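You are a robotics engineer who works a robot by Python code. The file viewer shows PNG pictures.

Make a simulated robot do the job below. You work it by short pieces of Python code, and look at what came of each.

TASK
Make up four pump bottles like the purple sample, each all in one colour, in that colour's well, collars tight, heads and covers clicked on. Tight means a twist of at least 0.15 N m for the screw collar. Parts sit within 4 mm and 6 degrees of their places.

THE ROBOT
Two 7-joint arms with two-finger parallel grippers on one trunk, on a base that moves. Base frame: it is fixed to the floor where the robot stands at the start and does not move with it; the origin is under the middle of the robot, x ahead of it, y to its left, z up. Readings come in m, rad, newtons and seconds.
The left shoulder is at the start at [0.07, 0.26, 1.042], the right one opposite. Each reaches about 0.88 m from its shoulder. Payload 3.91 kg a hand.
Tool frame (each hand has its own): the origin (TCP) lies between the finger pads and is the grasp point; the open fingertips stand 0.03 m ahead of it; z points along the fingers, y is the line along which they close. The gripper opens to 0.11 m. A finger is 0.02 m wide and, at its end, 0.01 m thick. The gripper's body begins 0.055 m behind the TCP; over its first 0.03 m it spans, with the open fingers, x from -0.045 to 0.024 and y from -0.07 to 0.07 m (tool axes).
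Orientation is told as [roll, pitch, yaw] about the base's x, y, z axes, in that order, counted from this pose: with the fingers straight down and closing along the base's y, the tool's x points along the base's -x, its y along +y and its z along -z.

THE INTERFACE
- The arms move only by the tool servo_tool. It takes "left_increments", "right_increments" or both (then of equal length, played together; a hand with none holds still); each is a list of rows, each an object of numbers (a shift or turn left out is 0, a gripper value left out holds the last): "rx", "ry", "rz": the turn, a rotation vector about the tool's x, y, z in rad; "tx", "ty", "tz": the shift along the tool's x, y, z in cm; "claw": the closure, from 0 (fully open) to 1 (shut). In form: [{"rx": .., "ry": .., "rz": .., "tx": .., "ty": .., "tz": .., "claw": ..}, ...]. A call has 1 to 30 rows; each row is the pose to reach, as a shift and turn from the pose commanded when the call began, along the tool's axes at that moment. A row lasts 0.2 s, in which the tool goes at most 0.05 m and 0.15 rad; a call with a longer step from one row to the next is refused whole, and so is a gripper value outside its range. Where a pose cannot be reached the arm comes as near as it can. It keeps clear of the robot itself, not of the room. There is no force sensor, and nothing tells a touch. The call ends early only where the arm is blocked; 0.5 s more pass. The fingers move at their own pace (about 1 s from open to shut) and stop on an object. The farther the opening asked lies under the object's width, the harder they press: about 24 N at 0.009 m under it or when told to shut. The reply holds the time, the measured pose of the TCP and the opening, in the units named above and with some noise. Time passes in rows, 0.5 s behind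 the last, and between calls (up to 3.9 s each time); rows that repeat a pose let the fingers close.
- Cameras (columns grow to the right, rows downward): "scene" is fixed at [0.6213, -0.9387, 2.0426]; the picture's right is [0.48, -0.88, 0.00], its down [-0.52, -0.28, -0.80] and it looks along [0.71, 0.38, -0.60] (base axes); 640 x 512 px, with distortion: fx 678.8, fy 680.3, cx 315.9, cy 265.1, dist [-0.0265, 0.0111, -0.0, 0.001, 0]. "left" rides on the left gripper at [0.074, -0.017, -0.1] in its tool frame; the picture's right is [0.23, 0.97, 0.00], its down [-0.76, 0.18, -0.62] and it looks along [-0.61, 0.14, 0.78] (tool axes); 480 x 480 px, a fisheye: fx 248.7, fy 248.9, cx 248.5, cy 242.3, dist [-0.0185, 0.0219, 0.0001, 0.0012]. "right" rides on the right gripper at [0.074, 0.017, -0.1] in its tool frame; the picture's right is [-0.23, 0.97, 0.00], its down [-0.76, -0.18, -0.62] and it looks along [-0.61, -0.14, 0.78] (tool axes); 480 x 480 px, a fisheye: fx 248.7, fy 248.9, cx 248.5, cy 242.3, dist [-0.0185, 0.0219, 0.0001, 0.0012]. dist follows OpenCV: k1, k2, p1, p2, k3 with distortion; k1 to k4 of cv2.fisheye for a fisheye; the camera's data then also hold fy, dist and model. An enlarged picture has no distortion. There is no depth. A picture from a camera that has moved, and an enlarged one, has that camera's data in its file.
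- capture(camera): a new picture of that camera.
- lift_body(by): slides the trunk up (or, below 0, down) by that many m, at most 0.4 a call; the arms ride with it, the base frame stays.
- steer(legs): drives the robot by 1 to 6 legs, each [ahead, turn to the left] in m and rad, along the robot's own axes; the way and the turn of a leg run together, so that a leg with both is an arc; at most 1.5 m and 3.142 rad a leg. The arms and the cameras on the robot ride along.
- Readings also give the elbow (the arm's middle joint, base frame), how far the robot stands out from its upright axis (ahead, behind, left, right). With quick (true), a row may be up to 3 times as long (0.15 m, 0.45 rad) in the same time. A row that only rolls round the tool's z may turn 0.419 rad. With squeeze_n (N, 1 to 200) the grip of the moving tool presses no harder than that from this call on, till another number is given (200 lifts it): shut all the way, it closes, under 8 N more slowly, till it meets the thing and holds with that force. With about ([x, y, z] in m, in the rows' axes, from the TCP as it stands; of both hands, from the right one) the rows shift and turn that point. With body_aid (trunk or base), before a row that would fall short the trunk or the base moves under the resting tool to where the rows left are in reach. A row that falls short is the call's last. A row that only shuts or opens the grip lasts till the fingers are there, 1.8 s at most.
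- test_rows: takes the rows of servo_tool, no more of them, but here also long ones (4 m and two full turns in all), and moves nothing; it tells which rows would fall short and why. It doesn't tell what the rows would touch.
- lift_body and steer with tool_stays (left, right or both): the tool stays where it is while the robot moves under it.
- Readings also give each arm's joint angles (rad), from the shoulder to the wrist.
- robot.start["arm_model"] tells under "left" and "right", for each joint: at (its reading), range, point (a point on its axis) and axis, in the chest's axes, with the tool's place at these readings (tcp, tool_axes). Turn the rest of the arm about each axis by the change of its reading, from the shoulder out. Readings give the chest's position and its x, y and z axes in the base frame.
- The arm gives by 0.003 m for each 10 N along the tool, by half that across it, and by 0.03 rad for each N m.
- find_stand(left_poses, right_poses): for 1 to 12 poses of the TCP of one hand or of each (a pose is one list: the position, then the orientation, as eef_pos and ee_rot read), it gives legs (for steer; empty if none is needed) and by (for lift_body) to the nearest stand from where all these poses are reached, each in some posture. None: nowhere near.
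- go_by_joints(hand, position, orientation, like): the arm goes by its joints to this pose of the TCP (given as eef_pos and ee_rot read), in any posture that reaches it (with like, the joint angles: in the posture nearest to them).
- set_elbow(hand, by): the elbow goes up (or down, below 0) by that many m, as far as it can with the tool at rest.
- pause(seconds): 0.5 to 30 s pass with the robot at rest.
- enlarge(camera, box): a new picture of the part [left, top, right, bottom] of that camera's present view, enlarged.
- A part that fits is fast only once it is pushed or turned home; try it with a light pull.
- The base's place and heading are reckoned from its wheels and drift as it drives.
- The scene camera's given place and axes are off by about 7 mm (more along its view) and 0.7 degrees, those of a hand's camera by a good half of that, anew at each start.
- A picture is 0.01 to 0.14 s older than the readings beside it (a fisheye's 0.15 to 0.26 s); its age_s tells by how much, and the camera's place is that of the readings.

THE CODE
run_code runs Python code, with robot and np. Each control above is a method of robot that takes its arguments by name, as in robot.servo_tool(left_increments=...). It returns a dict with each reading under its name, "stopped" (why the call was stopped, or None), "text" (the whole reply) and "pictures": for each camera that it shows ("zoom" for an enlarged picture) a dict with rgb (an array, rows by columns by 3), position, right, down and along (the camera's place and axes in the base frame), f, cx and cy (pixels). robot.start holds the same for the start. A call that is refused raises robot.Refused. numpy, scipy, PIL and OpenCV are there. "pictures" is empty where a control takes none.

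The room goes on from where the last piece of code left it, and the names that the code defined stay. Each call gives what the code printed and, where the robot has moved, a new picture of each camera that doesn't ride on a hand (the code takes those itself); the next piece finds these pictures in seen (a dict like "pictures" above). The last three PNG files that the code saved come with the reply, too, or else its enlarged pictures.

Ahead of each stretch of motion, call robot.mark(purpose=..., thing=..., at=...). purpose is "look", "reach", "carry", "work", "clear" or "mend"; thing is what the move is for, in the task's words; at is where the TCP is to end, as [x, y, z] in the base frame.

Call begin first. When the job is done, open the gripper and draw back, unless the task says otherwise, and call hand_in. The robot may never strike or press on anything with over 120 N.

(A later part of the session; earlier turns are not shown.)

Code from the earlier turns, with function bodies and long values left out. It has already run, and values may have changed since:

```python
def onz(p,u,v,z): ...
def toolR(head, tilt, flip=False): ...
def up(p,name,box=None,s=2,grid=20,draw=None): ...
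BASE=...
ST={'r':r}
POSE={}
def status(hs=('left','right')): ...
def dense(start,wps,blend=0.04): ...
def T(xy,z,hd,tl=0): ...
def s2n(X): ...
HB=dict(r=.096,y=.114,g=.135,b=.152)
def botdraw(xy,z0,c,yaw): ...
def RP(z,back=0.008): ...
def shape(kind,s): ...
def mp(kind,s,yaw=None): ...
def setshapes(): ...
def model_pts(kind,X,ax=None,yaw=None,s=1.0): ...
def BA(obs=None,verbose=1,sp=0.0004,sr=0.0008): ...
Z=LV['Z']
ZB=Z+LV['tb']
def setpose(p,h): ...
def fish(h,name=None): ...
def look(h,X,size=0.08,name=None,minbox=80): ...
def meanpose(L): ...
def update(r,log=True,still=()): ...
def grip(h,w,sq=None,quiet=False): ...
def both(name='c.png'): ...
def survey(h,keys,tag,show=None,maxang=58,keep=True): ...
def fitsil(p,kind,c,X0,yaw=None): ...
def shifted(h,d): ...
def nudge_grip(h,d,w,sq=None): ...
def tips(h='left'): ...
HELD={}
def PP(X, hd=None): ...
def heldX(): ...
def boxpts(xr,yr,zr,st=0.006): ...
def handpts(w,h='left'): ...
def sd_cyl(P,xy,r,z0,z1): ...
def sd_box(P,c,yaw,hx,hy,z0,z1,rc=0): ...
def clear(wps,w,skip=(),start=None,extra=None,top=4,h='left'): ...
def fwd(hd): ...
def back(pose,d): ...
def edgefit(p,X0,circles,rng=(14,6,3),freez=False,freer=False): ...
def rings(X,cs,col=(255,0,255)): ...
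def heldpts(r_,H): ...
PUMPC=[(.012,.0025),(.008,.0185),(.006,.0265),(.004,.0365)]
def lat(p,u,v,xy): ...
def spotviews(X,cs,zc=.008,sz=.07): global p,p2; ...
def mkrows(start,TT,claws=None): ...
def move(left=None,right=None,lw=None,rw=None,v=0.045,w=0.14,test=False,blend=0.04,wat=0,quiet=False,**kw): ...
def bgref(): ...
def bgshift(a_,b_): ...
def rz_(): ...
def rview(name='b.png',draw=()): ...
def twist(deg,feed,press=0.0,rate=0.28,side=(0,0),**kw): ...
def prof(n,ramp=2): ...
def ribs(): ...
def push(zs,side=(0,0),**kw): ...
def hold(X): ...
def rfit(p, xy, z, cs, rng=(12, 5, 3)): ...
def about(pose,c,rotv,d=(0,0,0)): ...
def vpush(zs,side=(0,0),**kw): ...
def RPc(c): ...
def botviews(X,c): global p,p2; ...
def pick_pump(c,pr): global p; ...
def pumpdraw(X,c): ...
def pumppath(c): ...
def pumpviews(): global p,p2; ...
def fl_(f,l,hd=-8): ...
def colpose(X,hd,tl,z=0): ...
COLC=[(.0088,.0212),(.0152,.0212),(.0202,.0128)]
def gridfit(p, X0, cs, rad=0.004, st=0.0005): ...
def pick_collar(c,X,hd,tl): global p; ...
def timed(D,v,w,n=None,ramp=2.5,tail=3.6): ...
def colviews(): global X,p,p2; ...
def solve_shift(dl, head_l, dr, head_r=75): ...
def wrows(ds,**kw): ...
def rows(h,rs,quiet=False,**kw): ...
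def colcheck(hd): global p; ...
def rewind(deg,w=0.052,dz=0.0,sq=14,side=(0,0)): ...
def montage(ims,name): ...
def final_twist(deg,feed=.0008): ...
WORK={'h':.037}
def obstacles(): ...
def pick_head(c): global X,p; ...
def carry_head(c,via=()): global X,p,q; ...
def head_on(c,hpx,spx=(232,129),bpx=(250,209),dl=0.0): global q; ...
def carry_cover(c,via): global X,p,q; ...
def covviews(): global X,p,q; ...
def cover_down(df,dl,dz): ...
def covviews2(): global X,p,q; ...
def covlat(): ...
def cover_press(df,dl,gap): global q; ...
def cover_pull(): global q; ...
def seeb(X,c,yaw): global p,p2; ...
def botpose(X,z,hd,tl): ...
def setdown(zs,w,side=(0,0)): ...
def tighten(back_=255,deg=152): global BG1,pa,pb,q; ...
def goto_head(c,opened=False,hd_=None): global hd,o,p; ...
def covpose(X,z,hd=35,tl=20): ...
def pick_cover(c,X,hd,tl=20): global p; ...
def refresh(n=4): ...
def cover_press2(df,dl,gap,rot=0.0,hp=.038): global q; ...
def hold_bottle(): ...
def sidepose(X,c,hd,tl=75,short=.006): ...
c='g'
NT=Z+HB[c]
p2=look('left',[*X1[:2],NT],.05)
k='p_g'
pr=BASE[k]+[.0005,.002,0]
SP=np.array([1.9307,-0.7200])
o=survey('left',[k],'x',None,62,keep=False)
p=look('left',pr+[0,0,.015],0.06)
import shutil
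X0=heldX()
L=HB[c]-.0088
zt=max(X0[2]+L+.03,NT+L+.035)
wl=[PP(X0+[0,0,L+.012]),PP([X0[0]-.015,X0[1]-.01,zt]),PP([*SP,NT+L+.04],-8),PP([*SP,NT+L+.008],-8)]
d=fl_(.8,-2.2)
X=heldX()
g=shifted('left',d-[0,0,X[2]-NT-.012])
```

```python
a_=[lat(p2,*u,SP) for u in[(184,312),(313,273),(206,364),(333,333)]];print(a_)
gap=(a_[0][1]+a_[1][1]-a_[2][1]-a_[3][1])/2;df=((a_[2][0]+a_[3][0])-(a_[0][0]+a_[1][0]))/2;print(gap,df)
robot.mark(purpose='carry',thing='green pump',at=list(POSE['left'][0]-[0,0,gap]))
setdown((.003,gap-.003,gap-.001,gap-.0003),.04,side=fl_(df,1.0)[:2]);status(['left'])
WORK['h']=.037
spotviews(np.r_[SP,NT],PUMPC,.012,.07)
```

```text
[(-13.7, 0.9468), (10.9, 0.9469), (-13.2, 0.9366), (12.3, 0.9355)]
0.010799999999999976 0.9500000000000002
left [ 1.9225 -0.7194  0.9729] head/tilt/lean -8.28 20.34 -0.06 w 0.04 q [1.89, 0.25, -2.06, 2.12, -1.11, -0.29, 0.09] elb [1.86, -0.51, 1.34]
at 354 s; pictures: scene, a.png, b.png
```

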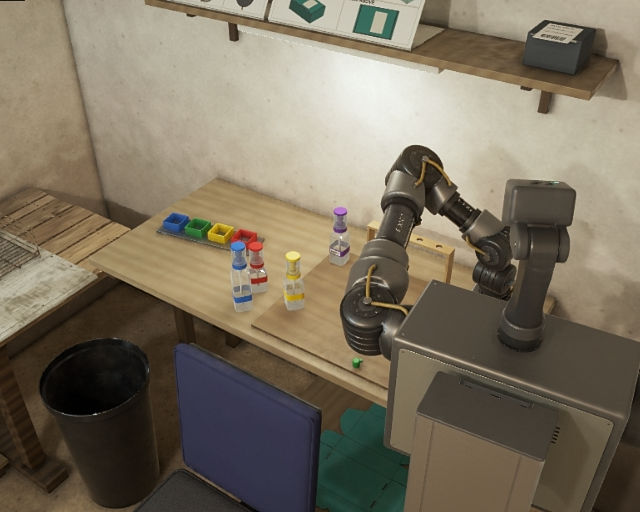

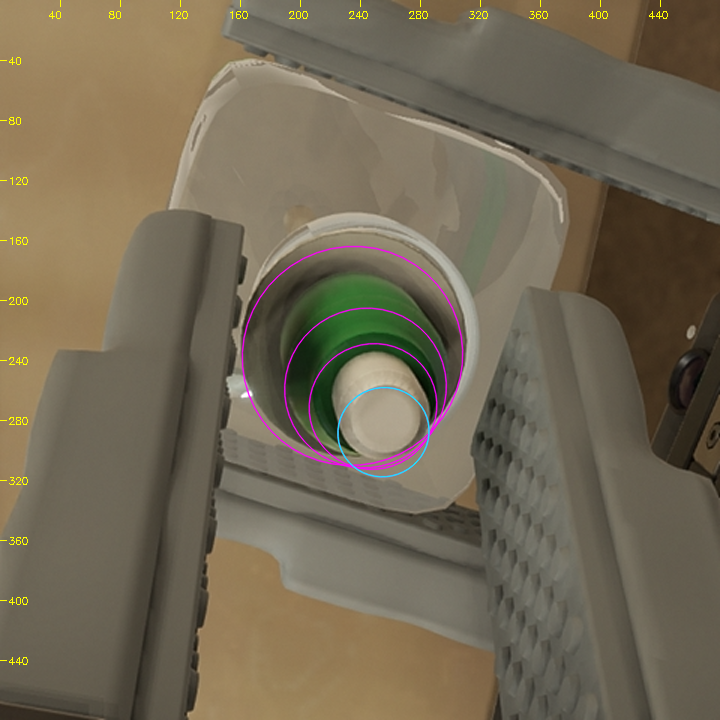

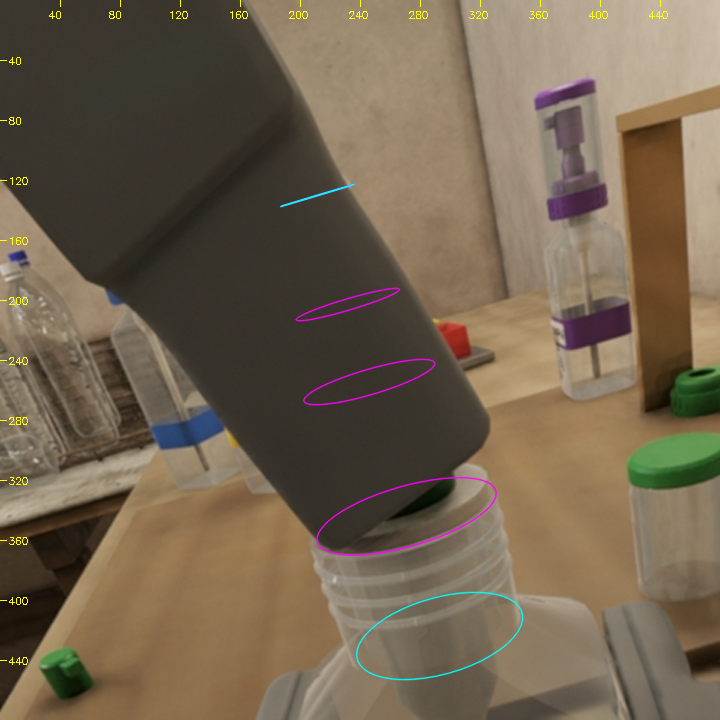

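```python
CG=np.array([2.1903,-0.3083,ZB]);BASE['col_g']=CG.copy();RY=-5.9
U_=fwd(RY);V_=fwd(RY+90)
def rackob(C=None):
    C=CG if C is None else C
    return {'post':lambda P:sd_box(P,C[:2]-.0135*U_+.0272*V_,RY,.0178,.004,Z,.9692),
            'bar':lambda P:sd_box(P,C[:2]-.0138*U_-.099*V_,RY,.0178,.130,.9607,.9692),
            'post2':lambda P:sd_box(P,C[:2]-.0135*U_-.225*V_,RY,.0178,.004,Z,.9692),
            'board':lambda P:P[:,2]-ZB,
            'cov_g':lambda P:sd_cyl(P,BASE['cov_g'],.02,ZB,ZB+.056)}
def gpose(C,hd,tl,f=0.0,zl=.003):
    # f: how far the fingers' lower tip corner stands past the collar's axis; zl: its height over the board
    t=np.radians(tl);return T(C[:2]+(f+.01*np.cos(t))*fwd(hd),C[2]+zl+.01*np.sin(t),hd,tl)
def cl2(pose,w,ob=None,parts=False):
    H=handpts(w);P=H@pose[1].T+pose[0];out={}
    for k_,f_ in (ob or rackob()).items():
        if k_=='board': m_=H[:,2]<-.04;d_=f_(P[m_]);out[k_]=(round(d_.min()*1e3,1),H[m_][d_.argmin()].round(3).tolist())
        else: d_=f_(P);out[k_]=(round(d_.min()*1e3,1),H[d_.argmin()].round(3).tolist())
    return out if parts else {k_:v_[0] for k_,v_ in out.items()}
for tl in(50,55,60,63,66):
    for hd in(45,50,55,60,65):
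        r_=cl2(gpose(CG,hd,tl,.001),.049);print(tl,hd,r_,'min',min(r_.values()))
```

```text
50 45 {'post': -4.0, 'bar': -4.0, 'post2': 58.8, 'board': 30.8, 'cov_g': 70.3} min -4.0
50 50 {'post': -3.6, 'bar': -4.0, 'post2': 42.1, 'board': 30.8, 'cov_g': 65.2} min -4.0
50 55 {'post': -3.7, 'bar': -4.0, 'post2': 26.5, 'board': 30.8, 'cov_g': 62.9} min -4.0
50 60 {'post': -3.9, 'bar': -4.0, 'post2': 12.0, 'board': 30.8, 'cov_g': 61.3} min -4.0
50 65 {'post': -1.5, 'bar': -4.1, 'post2': 1.2, 'board': 30.8, 'cov_g': 62.9} min -4.1
55 45 {'post': -3.9, 'bar': -0.6, 'post2': 57.1, 'board': 23.1, 'cov_g': 53.6} min -3.9
55 50 {'post': -3.9, 'bar': -2.8, 'post2': 40.0, 'board': 23.1, 'cov_g': 47.5} min -3.9
55 55 {'post': -3.6, 'bar': -4.1, 'post2': 23.0, 'board': 23.1, 'cov_g': 44.2} min -4.1
55 60 {'post': -2.7, 'bar': -4.1, 'post2': 6.4, 'board': 23.1, 'cov_g': 42.5} min -4.1
55 65 {'post': -0.2, 'bar': -4.1, 'post2': -2.2, 'board': 23.1, 'cov_g': 44.2} min -4.1
60 45 {'post': -4.0, 'bar': -0.3, 'post2': 57.1, 'board': 15.2, 'cov_g': 36.3} min -4.0
60 50 {'post': -3.8, 'bar': -4.0, 'post2': 40.0, 'board': 15.2, 'cov_g': 29.9} min -4.0
60 55 {'post': -3.7, 'bar': -4.0, 'post2': 23.1, 'board': 15.2, 'cov_g': 24.7} min -4.0
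60 60 {'post': -1.3, 'bar': -4.0, 'post2': 3.7, 'board': 15.2, 'cov_g': 22.9} min -4.0
60 65 {'post': 1.2, 'bar': -4.0, 'post2': -1.1, 'board': 15.2, 'cov_g': 24.7} min -4.0
63 45 {'post': -4.0, 'bar': 4.8, 'post2': 57.2, 'board': 10.4, 'cov_g': 27.1} min -4.0
63 50 {'post': -4.0, 'bar': 0.3, 'post2': 40.4, 'board': 10.4, 'cov_g': 19.2} min -4.0
63 55 {'post': -2.9, 'bar': -1.5, 'post2': 22.1, 'board': 10.4, 'cov_g': 14.1} min -2.9
63 60 {'post': -0.5, 'bar': -2.9, 'post2': 5.7, 'board': 10.4, 'cov_g': 12.6} min -2.9
63 65 {'post': 2.1, 'bar': -3.7, 'post2': -3.3, 'board': 10.4, 'cov_g': 14.2} min -3.7
66 45 {'post': -3.7, 'bar': 9.9, 'post2': 57.3, 'board': 5.6, 'cov_g': 17.8} min -3.7
66 50 {'post': -3.7, 'bar': 5.1, 'post2': 40.0, 'board': 5.6, 'cov_g': 7.9} min -3.7
66 55 {'post': -2.0, 'bar': 2.0, 'post2': 22.9, 'board': 5.6, 'cov_g': 2.6} min -2.0
66 60 {'post': 0.4, 'bar': -1.7, 'post2': 3.7, 'board': 5.6, 'cov_g': 0.8} min -1.7
66 65 {'post': 3.0, 'bar': -3.2, 'post2': -2.5, 'board': 5.6, 'cov_g': 2.6} min -3.2
at 354 s; pictures: none, as the robot has not moved
```

```python
WH=.062;TLh=58;HDh=-2
def hookpose(C,dep=.0035,hd=HDh,tl=TLh):
    R=toolR(hd,tl);t=np.radians(tl);cor=np.r_[C[:2]+.0035*(np.tan(t)-1/np.tan(t))/2*fwd(hd),ZB+.0217-dep]
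    return (cor-R@[-.01,-(WH/2+.005),.03],R)
for tl in(55,58,61):
    for hd in(-6,-2,5,12): print(tl,hd,cl2(hookpose(CG,.0035,hd,tl),WH))
C2=CG+np.r_[-.115*U_-.045*V_,0];print(C2)
hv=hookpose(CG,-.008)
wl=[back(POSE['left'],.062),T([1.97,-.53],.985,-5,35),hookpose(CG-np.r_[.075*U_,0],-.04),hookpose(CG-np.r_[.03*U_,0],-.012),hv]
wd=[hookpose(CG),hookpose(CG+np.r_[-.004*U_-.012*V_,0]),hookpose(C2)]
wu=[hookpose(C2,-.02),colpose(C2,40,10,.065),colpose(C2,70,0,.04)]
print(clear(wl,WH,('col_g','work'),top=6));print(clear(wd,WH,('col_g',),start=hv,top=6));print(clear(wu+[colpose(C2,70,0)],WH,('col_g','board','table'),start=wd[-1],top=6))
move(left=wl+wd+wu+[colpose(C2,70,0),colpose(np.r_[SP,NT+.06],160,0)],test=True)
```

```text
55 -6 {'post': 8.1, 'bar': 15.4, 'post2': 116.4, 'board': 38.3, 'cov_g': 105.2}
55 -2 {'post': 8.7, 'bar': 13.0, 'post2': 112.4, 'board': 38.3, 'cov_g': 99.2}
55 5 {'post': 9.8, 'bar': 9.0, 'post2': 105.1, 'board': 38.3, 'cov_g': 88.7}
55 12 {'post': 11.1, 'bar': 4.9, 'post2': 94.7, 'board': 38.3, 'cov_g': 79.6}
58 -6 {'post': 8.1, 'bar': 20.4, 'post2': 117.0, 'board': 33.6, 'cov_g': 104.6}
58 -2 {'post': 8.8, 'bar': 18.4, 'post2': 112.5, 'board': 33.6, 'cov_g': 98.0}
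58 5 {'post': 10.1, 'bar': 13.5, 'post2': 105.1, 'board': 33.6, 'cov_g': 86.0}
58 12 {'post': 11.5, 'bar': 7.9, 'post2': 94.7, 'board': 33.6, 'cov_g': 75.7}
61 -6 {'post': 8.1, 'bar': 25.4, 'post2': 117.7, 'board': 28.8, 'cov_g': 104.3}
61 -2 {'post': 8.9, 'bar': 22.9, 'post2': 112.8, 'board': 28.8, 'cov_g': 97.2}
61 5 {'post': 10.3, 'bar': 18.1, 'post2': 105.1, 'board': 28.8, 'cov_g': 83.8}
61 12 {'post': 11.8, 'bar': 13.3, 'post2': 94.7, 'board': 28.8, 'cov_g': 72.3}
[ 2.0713 -0.3412  0.8084]
[('post1', 6), ('bar', 22), ('other', 30), ('board', 30), ('table', 39), ('sample', 55)]
[('post1', 6), ('bar', 17), ('board', 18), ('table', 28), ('sample', 55), ('cov_g', 73)]
[('bar', 7), ('post1', 47), ('sample', 52), ('cov_g', 79), ('h_g', 105), ('done_y', 106)]
left 44 rows; sim [ 1.8036  0.2945 -1.7055  1.8069 -1.4539  0.2011  2.7319] 0.0001999775729294514
every row is in reach
at 354 s; pictures: scene
```

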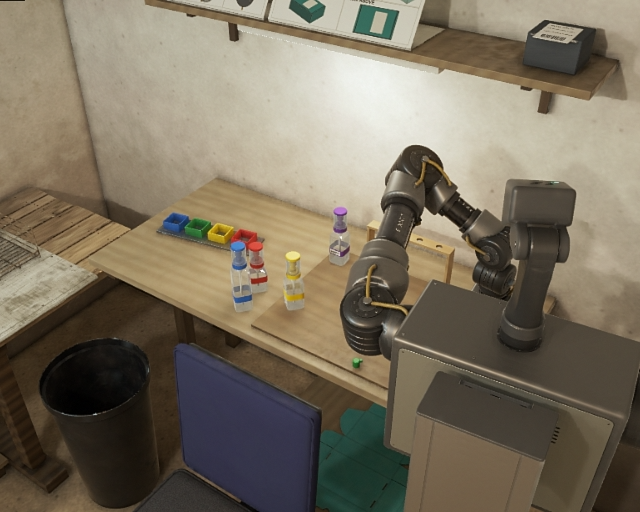

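```python
hv=hookpose(CG-np.r_[.004*U_+.005*V_,0],-.010)
wl=[back(POSE['left'],.062),T([1.97,-.53],.985,-5,35),hookpose(CG-np.r_[.075*U_+.025*V_,0],-.04),hookpose(CG-np.r_[.035*U_+.007*V_,0],-.014),hv]
H_=handpts(.04);print('stem',min(sd_cyl(H_@R.T+x,SP,.008,NT+.003,NT+.037).min() for x,R in dense(POSE['left'],wl)[::3]));print(clear(wl,WH,('col_g','work'),top=4))
robot.mark(purpose='reach',thing='green collar',at=list(hv[0]))
move(left=wl,lw=WH,wat=.3,blend=.03)
def fingerdraw(w):
    x,R=POSE['left'];y0,y1=-w/2,-w/2-.01
    L_=[[(-.01,y0,0),(-.01,y0,.03),(.01,y0,.03),(.01,y0,0)],[(-.01,y0,.03),(-.01,y1,.03),(.01,y1,.03),(.01,y0,.03)],[(.01,y1,.03),(.01,y1,.005)]]
    return [(np.array(l)@R.T+x,(0,255,255)) for l in L_]
def hookviews(C):
    global p,p2
    w=ST['r']['left_width'];fd=fingerdraw(w)
    p=look('left',C+[0,0,.02],.08);up(p,'a.png',s=2,grid=40,draw=rings(C,COLC)+fd)
    p2=look('right',C+[0,0,.025],.08);up(p2,'b.png',s=2,grid=40,draw=rings(C,COLC)+fd)
hookviews(CG);q=rview('c.png')
```

```text
stem 0.011469408980101977
[('post1', 11), ('bar', 27), ('other', 30), ('board', 32)]
left n 17 err mm [-2.3 -0.3 -1.6] deg [-0.01  0.26  0.09]
left [ 2.1638 -0.3485  0.863 ] head/tilt/lean -1.91 57.74 0.02 w 0.0615 q [1.35, 0.85, -2.13, 1.15, 0.1, -0.23, -1.26] elb [1.76, -0.31, 1.16]
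at 358 s; pictures: scene, a.png, b.png, c.png
```

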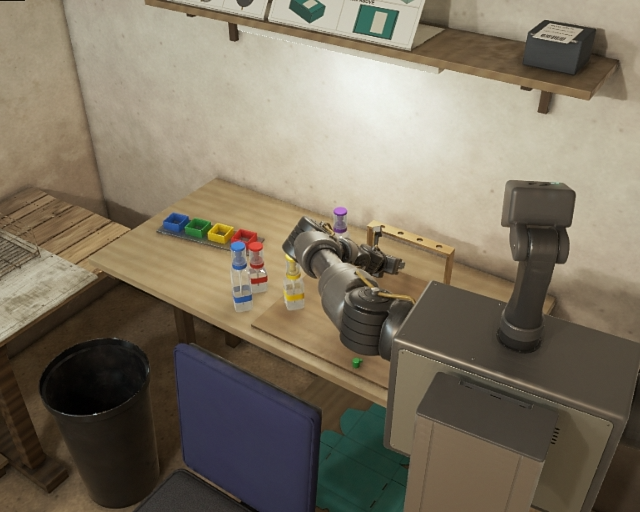

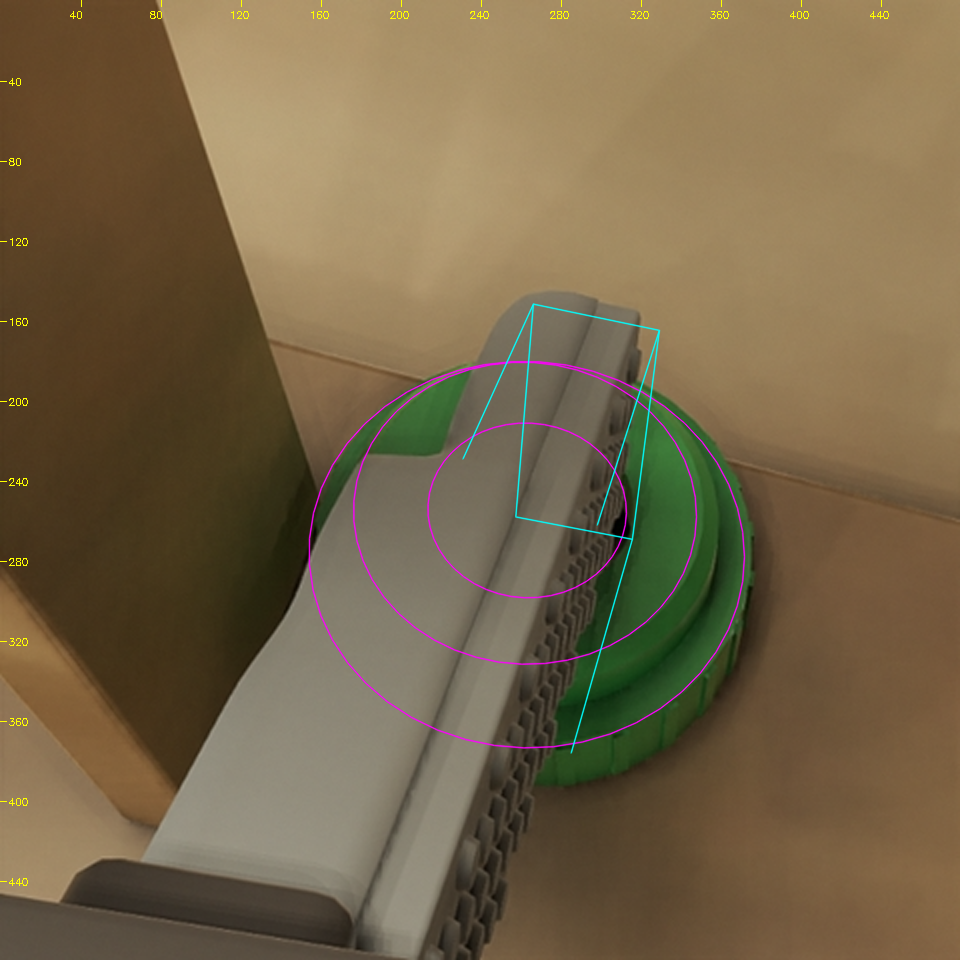

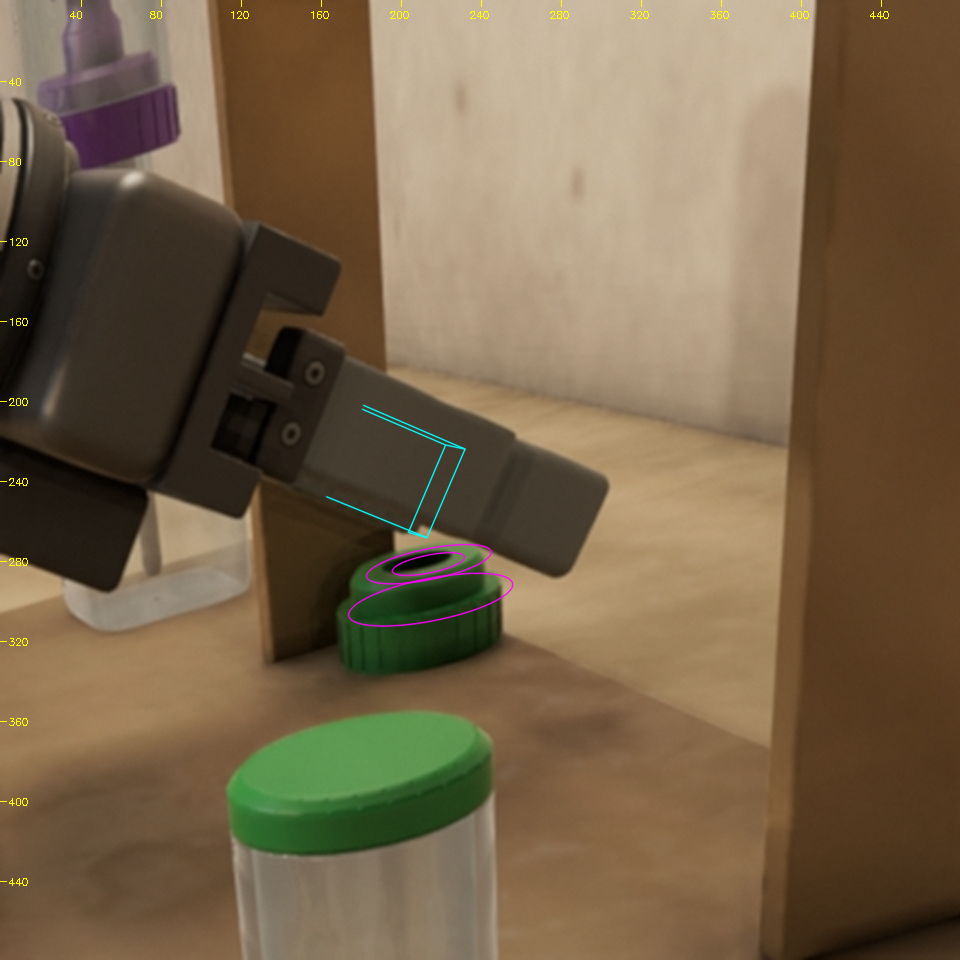

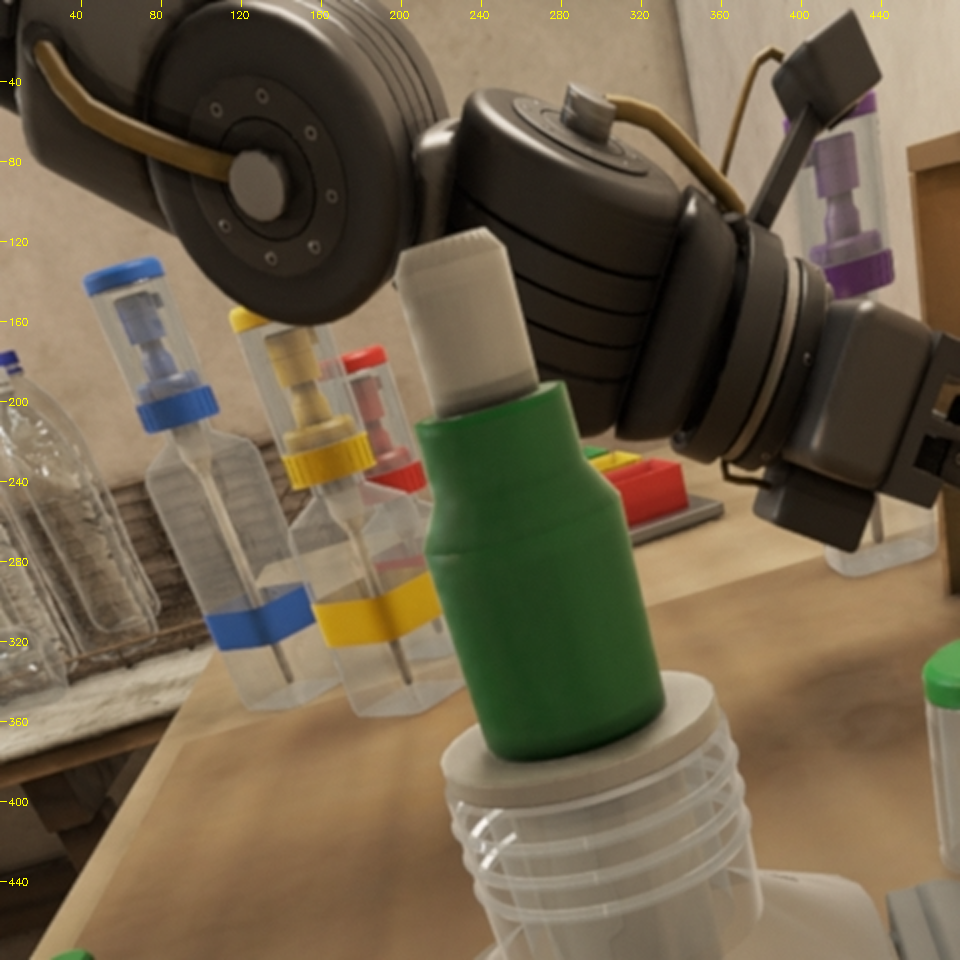

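```python
off_=np.r_[-.0014*V_-.0005*U_,0]
g=hookpose(CG+off_,.0036);d=g[0]-POSE['left'][0];print(d)
robot.mark(purpose='reach',thing='green collar',at=list(g[0]))
wrows([np.r_[d[:2]*.7,-.001],np.r_[d[:2],-.004],np.r_[d[:2],d[2]+.003],d])
hookviews(CG)
```

```text
[ 0.0062  0.0036 -0.012 ]
left [ 2.1705 -0.3448  0.8532] head/tilt/lean -1.84 57.69 0.03 w 0.0615 q [1.32, 0.82, -2.12, 1.08, 0.11, -0.19, -1.25] elb [1.77, -0.31, 1.15]
right [ 1.9284 -0.7264  0.8947] head/tilt/lean 74.92 90.15 -0.22 w 0.0494 q [0.79, 0.34, -1.53, 1.55, 0.15, 0.16, -2.3] elb [1.77, -1.19, 0.98]
at 359 s; pictures: scene, a.png, b.png
```

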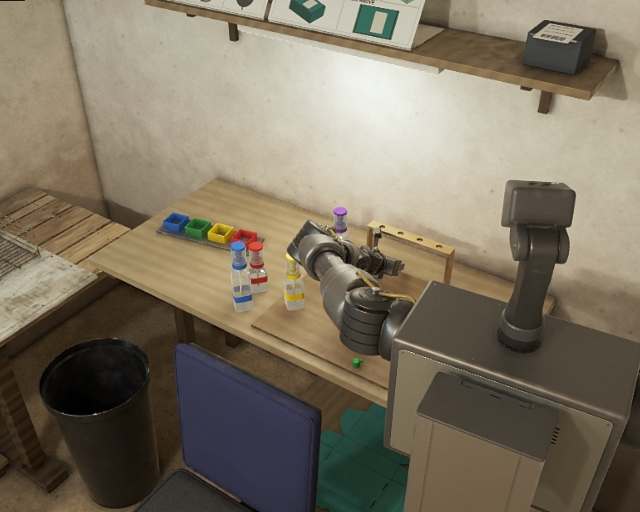

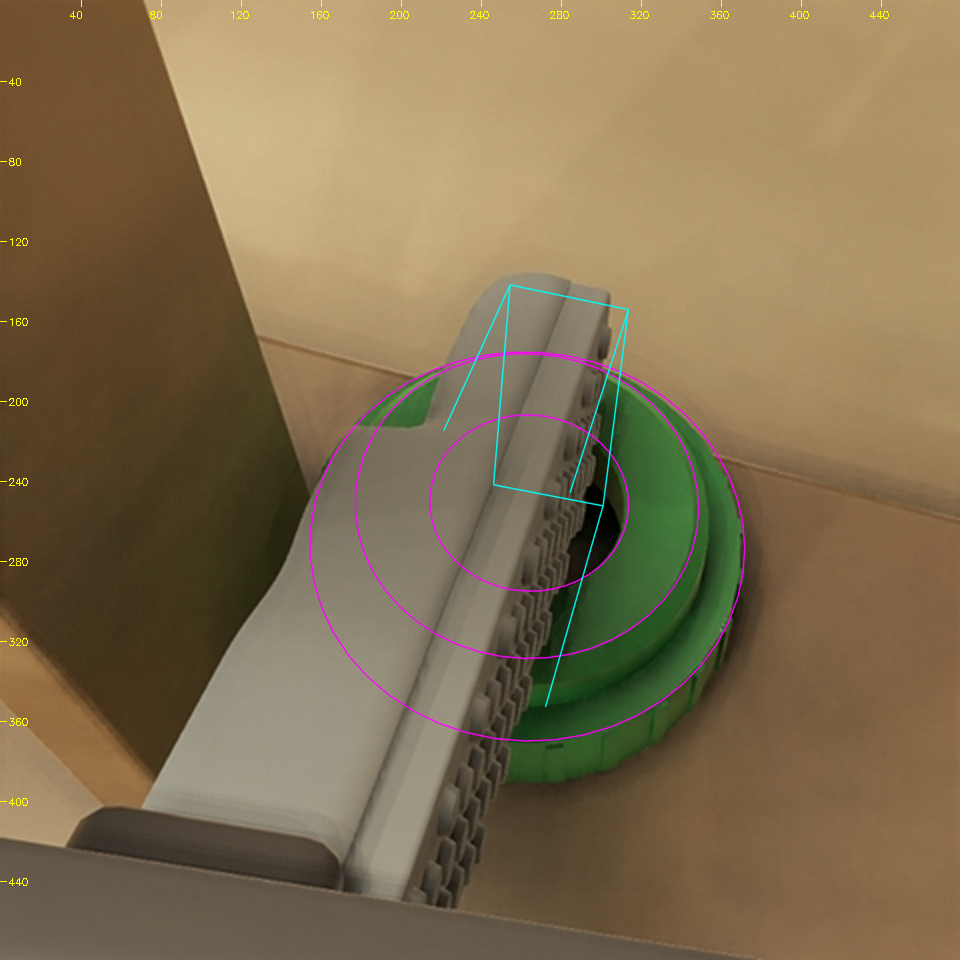

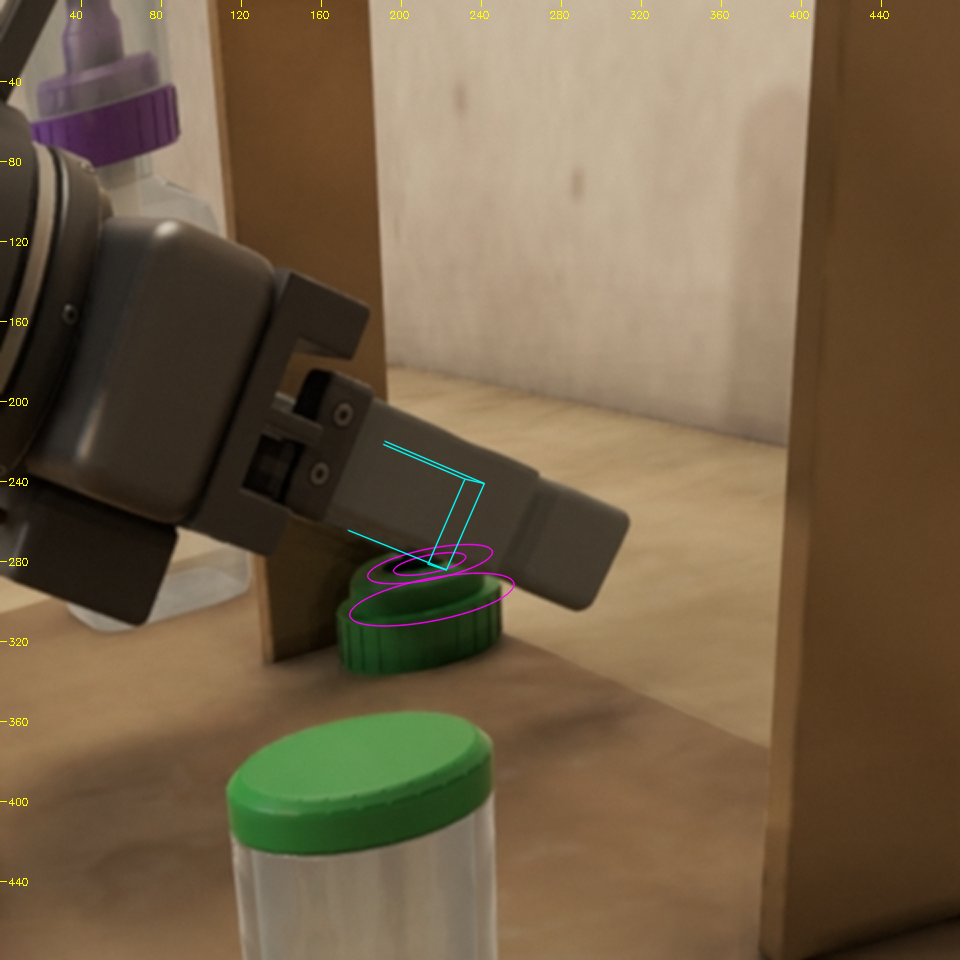

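```python
dz=-.0017
d1=np.r_[-.003*U_-.012*V_,dz];d2=np.r_[-.122*U_-.047*V_,dz]
g=shifted('left',d2);robot.mark(purpose='work',thing='green collar',at=list(g[0]))
wl=[shifted('left',[-.0005,0,dz]),shifted('left',d1),g]
move(left=wl,v=.017,blend=.008)
C2=CG+np.r_[d2[:2]+.0045*U_+.0025*V_,0];hookviews(C2)
```

```text
left n 12 err mm [-0.3  0.3 -0.9] deg [ 0.3  -0.15 -0.07]
left [ 2.044  -0.3787  0.8507] head/tilt/lean -1.91 57.84 -0.27 w 0.0615 q [1.29, 1.09, -2.13, 1.66, 0.26, -0.52, -1.48] elb [1.69, -0.25, 1.16]
at 362 s; pictures: scene, a.png, b.png
```

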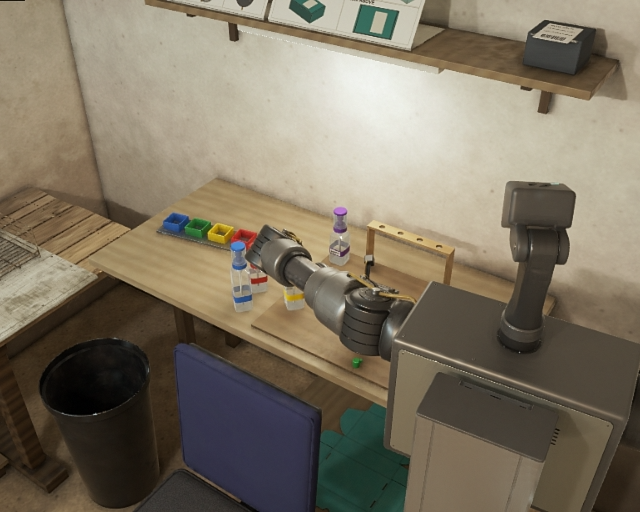

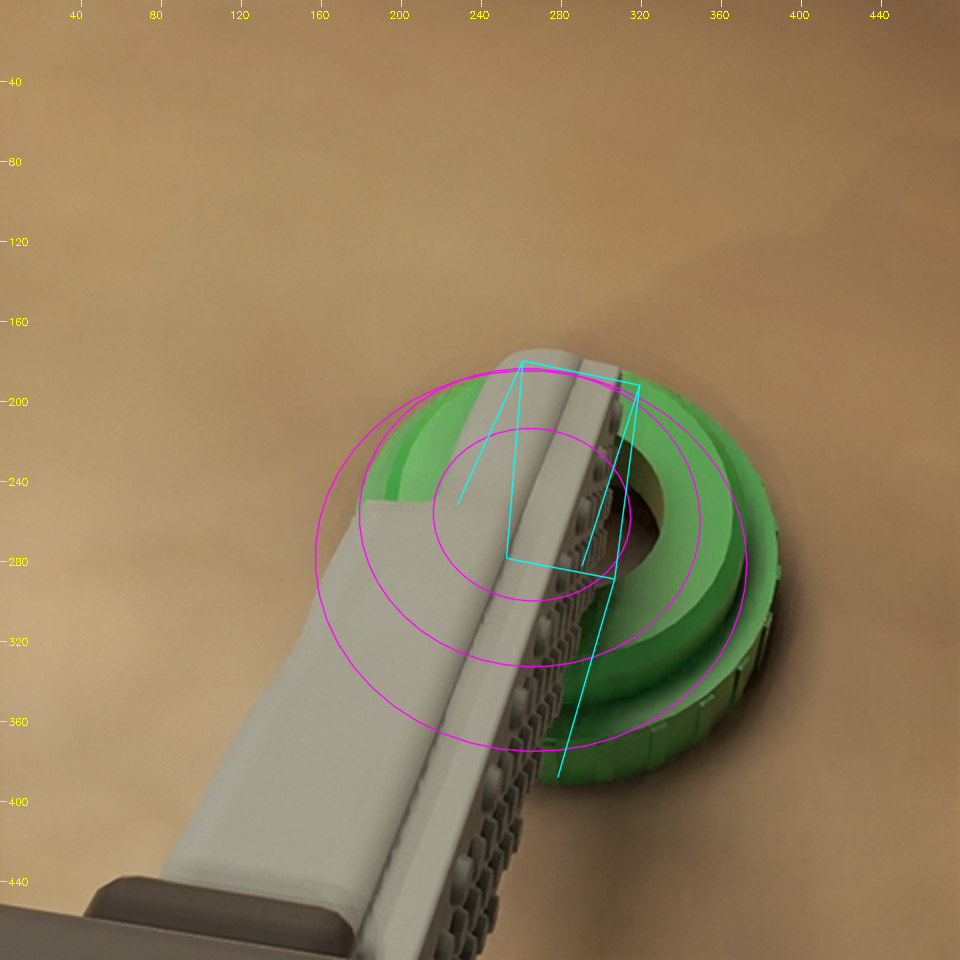

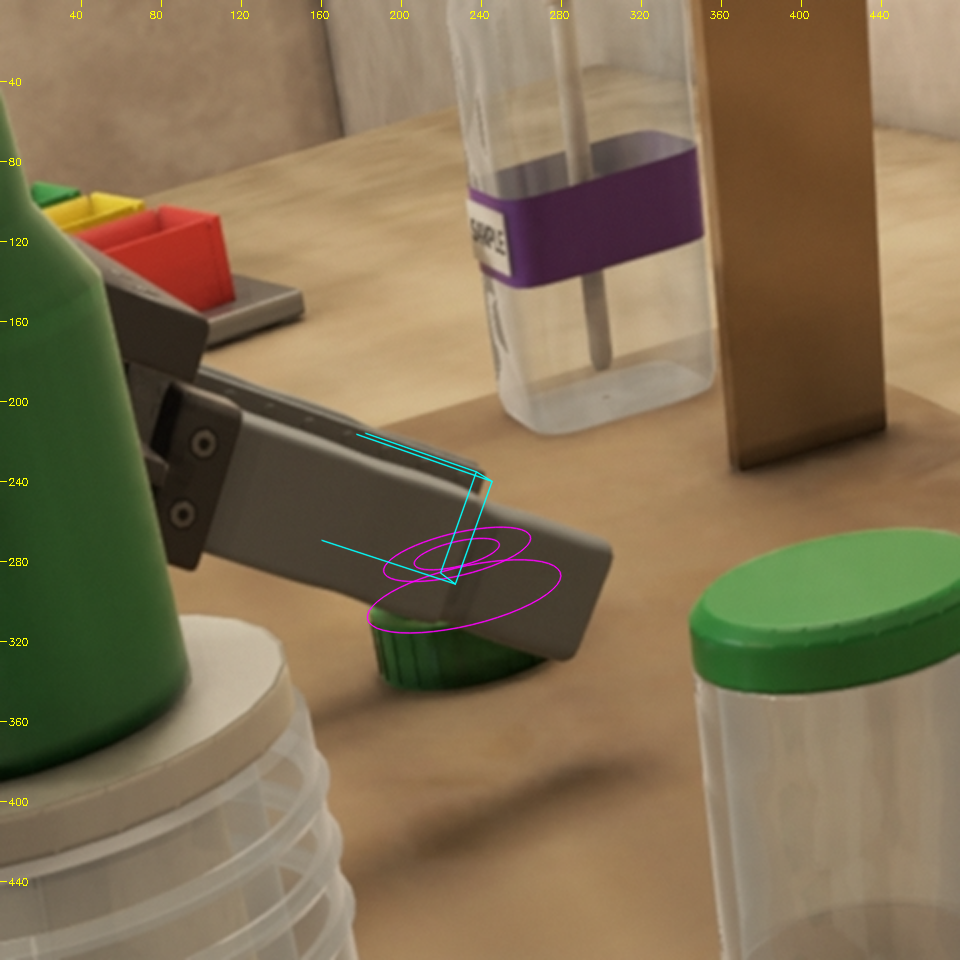

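```python
C2=onz(p,283,254,ZB+.0215);C2[2]=ZB;print(C2);BASE['col_g']=C2.copy();k='col_g'
for HDc in(70,85,100):
    wl=[shifted('left',[-.003,0,.02]),colpose(C2+[-.01,0,0],HDc*.5,25,.055),colpose(C2,HDc,0,.04)]
    print(HDc,clear(wl,WH,('col_g','board','table'),top=4),clear(wl[1:],WH,('board','table'),start=wl[0],top=1),clear([colpose(C2,HDc,0)],WH,('col_g','board','table'),start=wl[-1],top=3))
    move(left=wl+[colpose(C2,HDc,0),colpose(C2,HDc,0,.06),colpose(np.r_[SP,NT+.06],160,0)],test=True)
```

```text
[ 2.0697 -0.3434  0.8084]
70 [('bar', 8), ('post1', 56), ('sample', 65), ('cov_g', 77)] [('bar', 8)] [('bar', 8), ('sample', 55), ('post1', 58)]
left 28 rows; sim [ 1.8077  0.293  -1.7064  1.8067 -1.453   0.205   2.7332] 0.00016811193975123473
every row is in reach
85 [('bar', 12), ('post1', 45), ('cov_g', 77), ('sample', 79)] [('bar', 12)] [('bar', 12), ('post1', 45), ('sample', 69)]
left 28 rows; sim [ 1.8072  0.2931 -1.7056  1.8066 -1.4537  0.2048  2.7331] 0.00012032655276048907
every row is in reach
100 [('bar', 8), ('post1', 34), ('cov_g', 77), ('sample', 90)] [('bar', 8)] [('bar', 8), ('post1', 34), ('sample', 90)]
left 30 rows; sim [ 1.8064  0.2932 -1.7044  1.8065 -1.455   0.2043  2.7329] 0.0001703946428037855
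every row is in reach
at 362 s; pictures: scene
```

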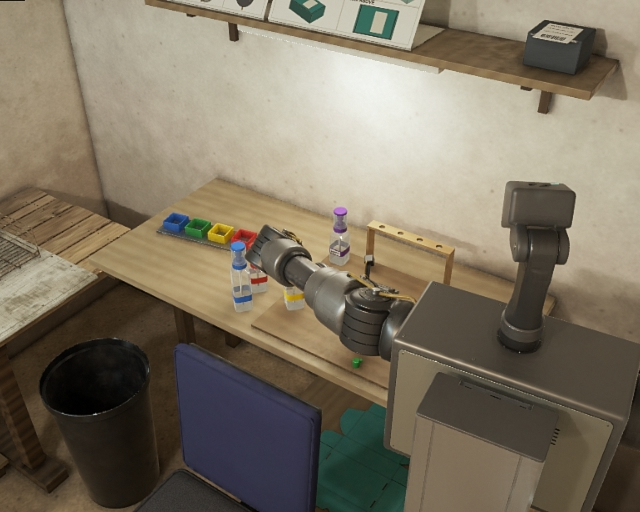

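```python
HDc=160
wl=[shifted('left',[-.003,0,.02]),colpose(C2+[-.03,0,0],45,25,.055),colpose(C2+[-.025,0,0],105,5,.055),colpose(C2,HDc,0,.04)]
print(HDc,clear(wl,WH,('col_g','board','table'),top=5),clear(wl[1:],WH,('board','table'),start=wl[0],top=2),clear([colpose(C2,HDc,0)],WH,('col_g','board','table'),start=wl[-1],top=3))
move(left=wl+[colpose(C2,HDc,0),colpose(C2,HDc,0,.06),colpose(np.r_[SP,NT+.06],160,0)],test=True)
```

```text
160 [('bar', 27), ('post1', 39), ('sample', 76), ('cov_g', 77), ('h_g', 100)] [('col_g', 16), ('bar', 27)] [('bar', 34), ('post1', 42), ('sample', 75)]
left 37 rows; sim [ 1.8064  0.2932 -1.7044  1.8065 -1.4549  0.2043  2.7329] 0.0001967151528386435
every row is in reach
at 362 s; pictures: scene
```

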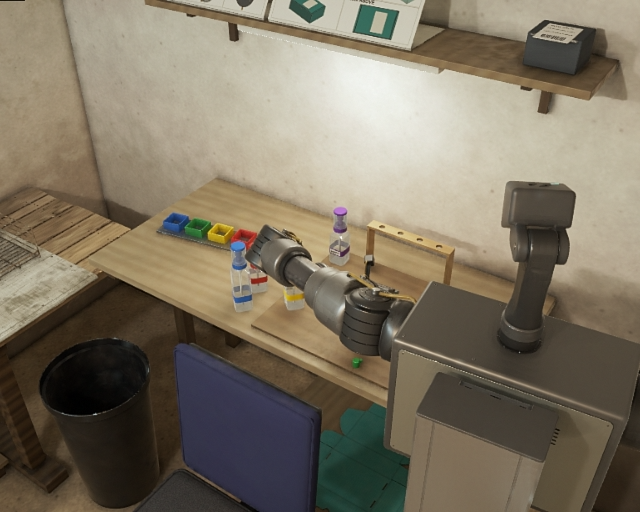

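```python
robot.mark(purpose='reach',thing='green collar',at=list(wl[-1][0]))
move(left=wl,blend=.03)
X=C2;o=survey('left',[k],'x',None,62,keep=False)
p=look('left',X+[0,0,.015],.06);X1=gridfit(p,o.get(k,X),COLC,.004);print(X1,X1-X);up(p,'a.png',s=1.2,grid=40,draw=rings(X1,COLC))
q=rview(draw=rings([*SP,NT],PUMPC,(0,255,255)))
```

```text
left n 26 err mm [ 2.2  1.4 -1.6] deg [-0.06 -0.02  0.1 ]
left [ 2.0719 -0.3421  0.8798] head/tilt/lean 160.1 -0.04 -0.05 w 0.0615 q [1.5, 0.51, -2.03, 0.51, -1.25, 0.39, 1.3] elb [1.85, -0.41, 1.2]
col_g [ 2.0668 -0.3443] d [-2.9 -0.9] grow -1.8 med 0.29 rad 125 
[ 2.0668 -0.3441  0.8084] [-0.0029 -0.0006  0.    ]
at 368 s; pictures: scene, a.png, b.png
```

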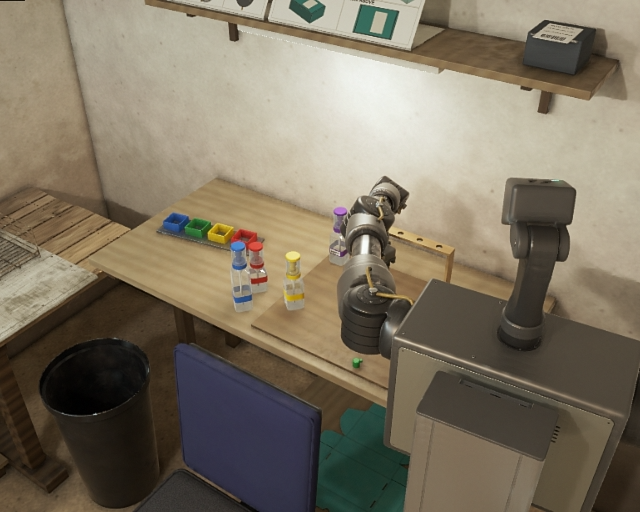

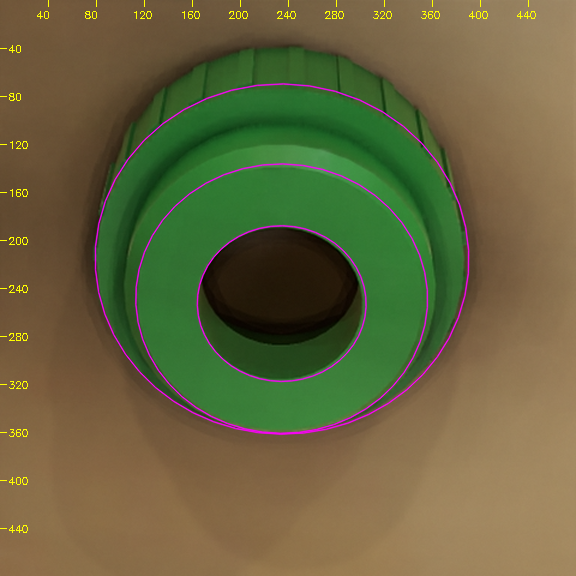

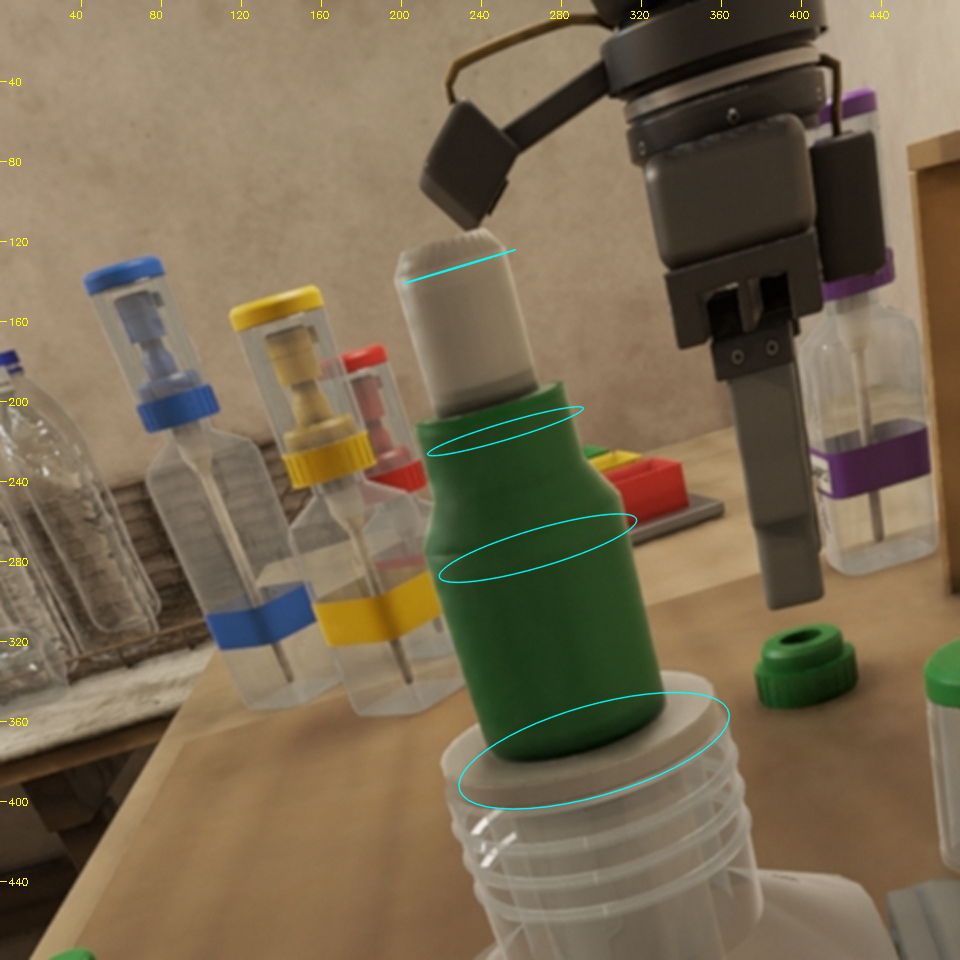

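```python
pick_collar(c,X1,HDc,0);shutil.copy('b.png','c.png')
X=heldX();assert .037<ST['r']['left_width']<.042 and abs(HELD['off'][0])<.003
wl=[PP(X+[-.008,0,.07]),PP([1.985,-.53,NT+.055],160),PP([*SP,NT+.066],160),PP([*SP,NT+.043],160)]
cl=clear(wl[:-1],.041,('board','table'),extra=heldpts(.0205,.022),top=5);print(cl);assert cl[0][1]>12
robot.mark(purpose='carry',thing='green collar',at=list(wl[-1][0]))
move(left=wl,blend=.03);colviews()
```

```text
left n 6 err mm [-0.6 -0.6  1.1] deg [-0.19 -0.   -0.02]
rel [ 0.0007 -0.0012  0.0341] [-0.0017 -0.0016  0.    ]
left [ 2.0666 -0.3457  0.8417] head/tilt/lean 160.03 -0.06 -0.23 w 0.0387 q [1.44, 0.51, -2.04, 0.51, -1.18, 0.4, 1.34] elb [1.84, -0.41, 1.17]
held at [ 0.0003 -0.0002  0.0332]
[('work', 27), ('bar', 39), ('post1', 46), ('other', 70), ('sample', 78)]
left n 15 err mm [-1.8 -1.3 -2.9] deg [-0.01  0.08 -0.04]
left [ 1.9292 -0.7212  1.0076] head/tilt/lean 159.96 0.01 -0.03 w 0.0387 q [1.92, 0.25, -1.97, 1.85, -1.18, 0.25, 2.79] elb [1.86, -0.5, 1.35]
[ 1.9289 -0.7214  0.9744]
at 375 s; pictures: scene, c.png, a.png, b.png
```

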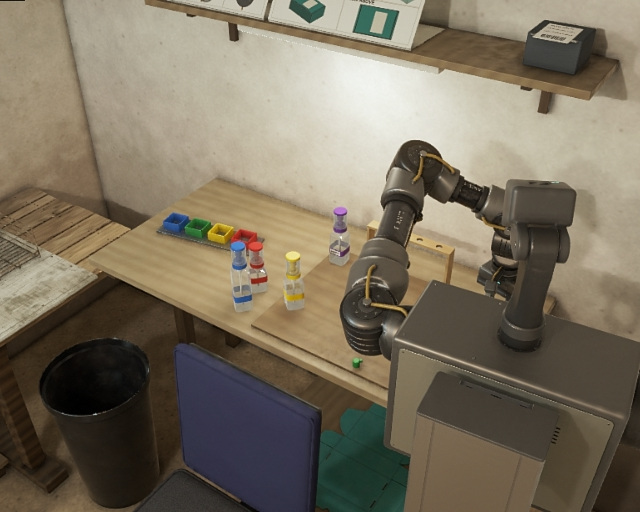

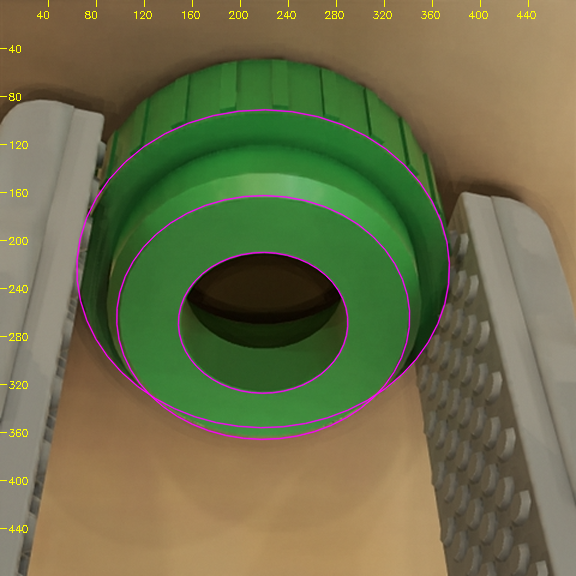

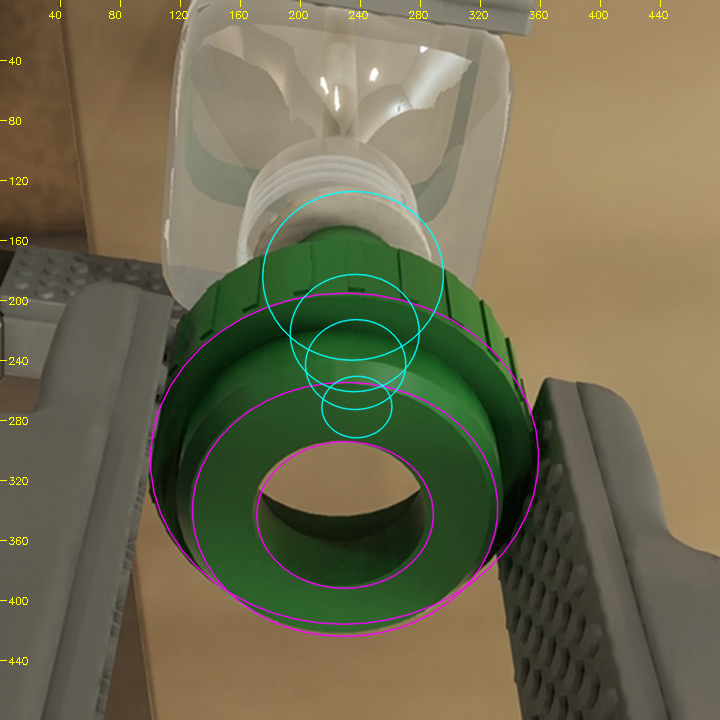

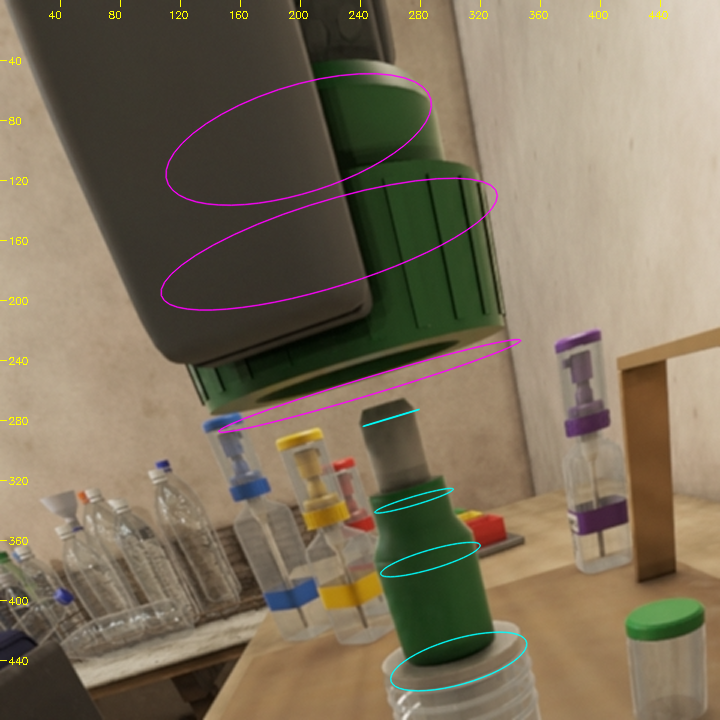

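```python
A_=dict(rim=[(139,275),(336,217)],stem=[(240,275),(273,266)],body=[(251,368),(317,350)],fl=[(255,447),(345,422)],neck=[(257,465),(351,443)])
for nm,pts in A_.items():
    a_=[lat(p2,*u,SP) for u in pts];print(nm,a_,'mid %.2f'%((a_[0][0]+a_[1][0])/2))
B_=dict(hole=[(170,340),(286,340)],flange=[(166,175),(287,172)],neck=[(159,165),(282,155)])
for nm,pts in B_.items():
    a_=[lat(p,*u,SP) for u in pts];print(nm,a_,'mid %.2f'%((a_[0][0]+a_[1][0])/2))
```

```text
rim [(-22.5, 0.9764), (17.3, 0.9762)] mid -2.60
stem [(-3.8, 0.9721), (3.2, 0.972)] mid -0.30
body [(-7.5, 0.9557), (8.1, 0.9554)] mid 0.30
fl [(-12.7, 0.9388), (10.9, 0.9384)] mid -0.90
neck [(-13.7, 0.9343), (11.3, 0.9329)] mid -1.20
hole [(10.6, 0.9933), (-7.1, 0.9931)] mid 1.75
flange [(13.8, 0.9358), (-10.6, 0.9342)] mid 1.60
neck [(15.4, 0.9322), (-10.0, 0.9255)] mid 2.70
at 375 s; pictures: none, as the robot has not moved
```

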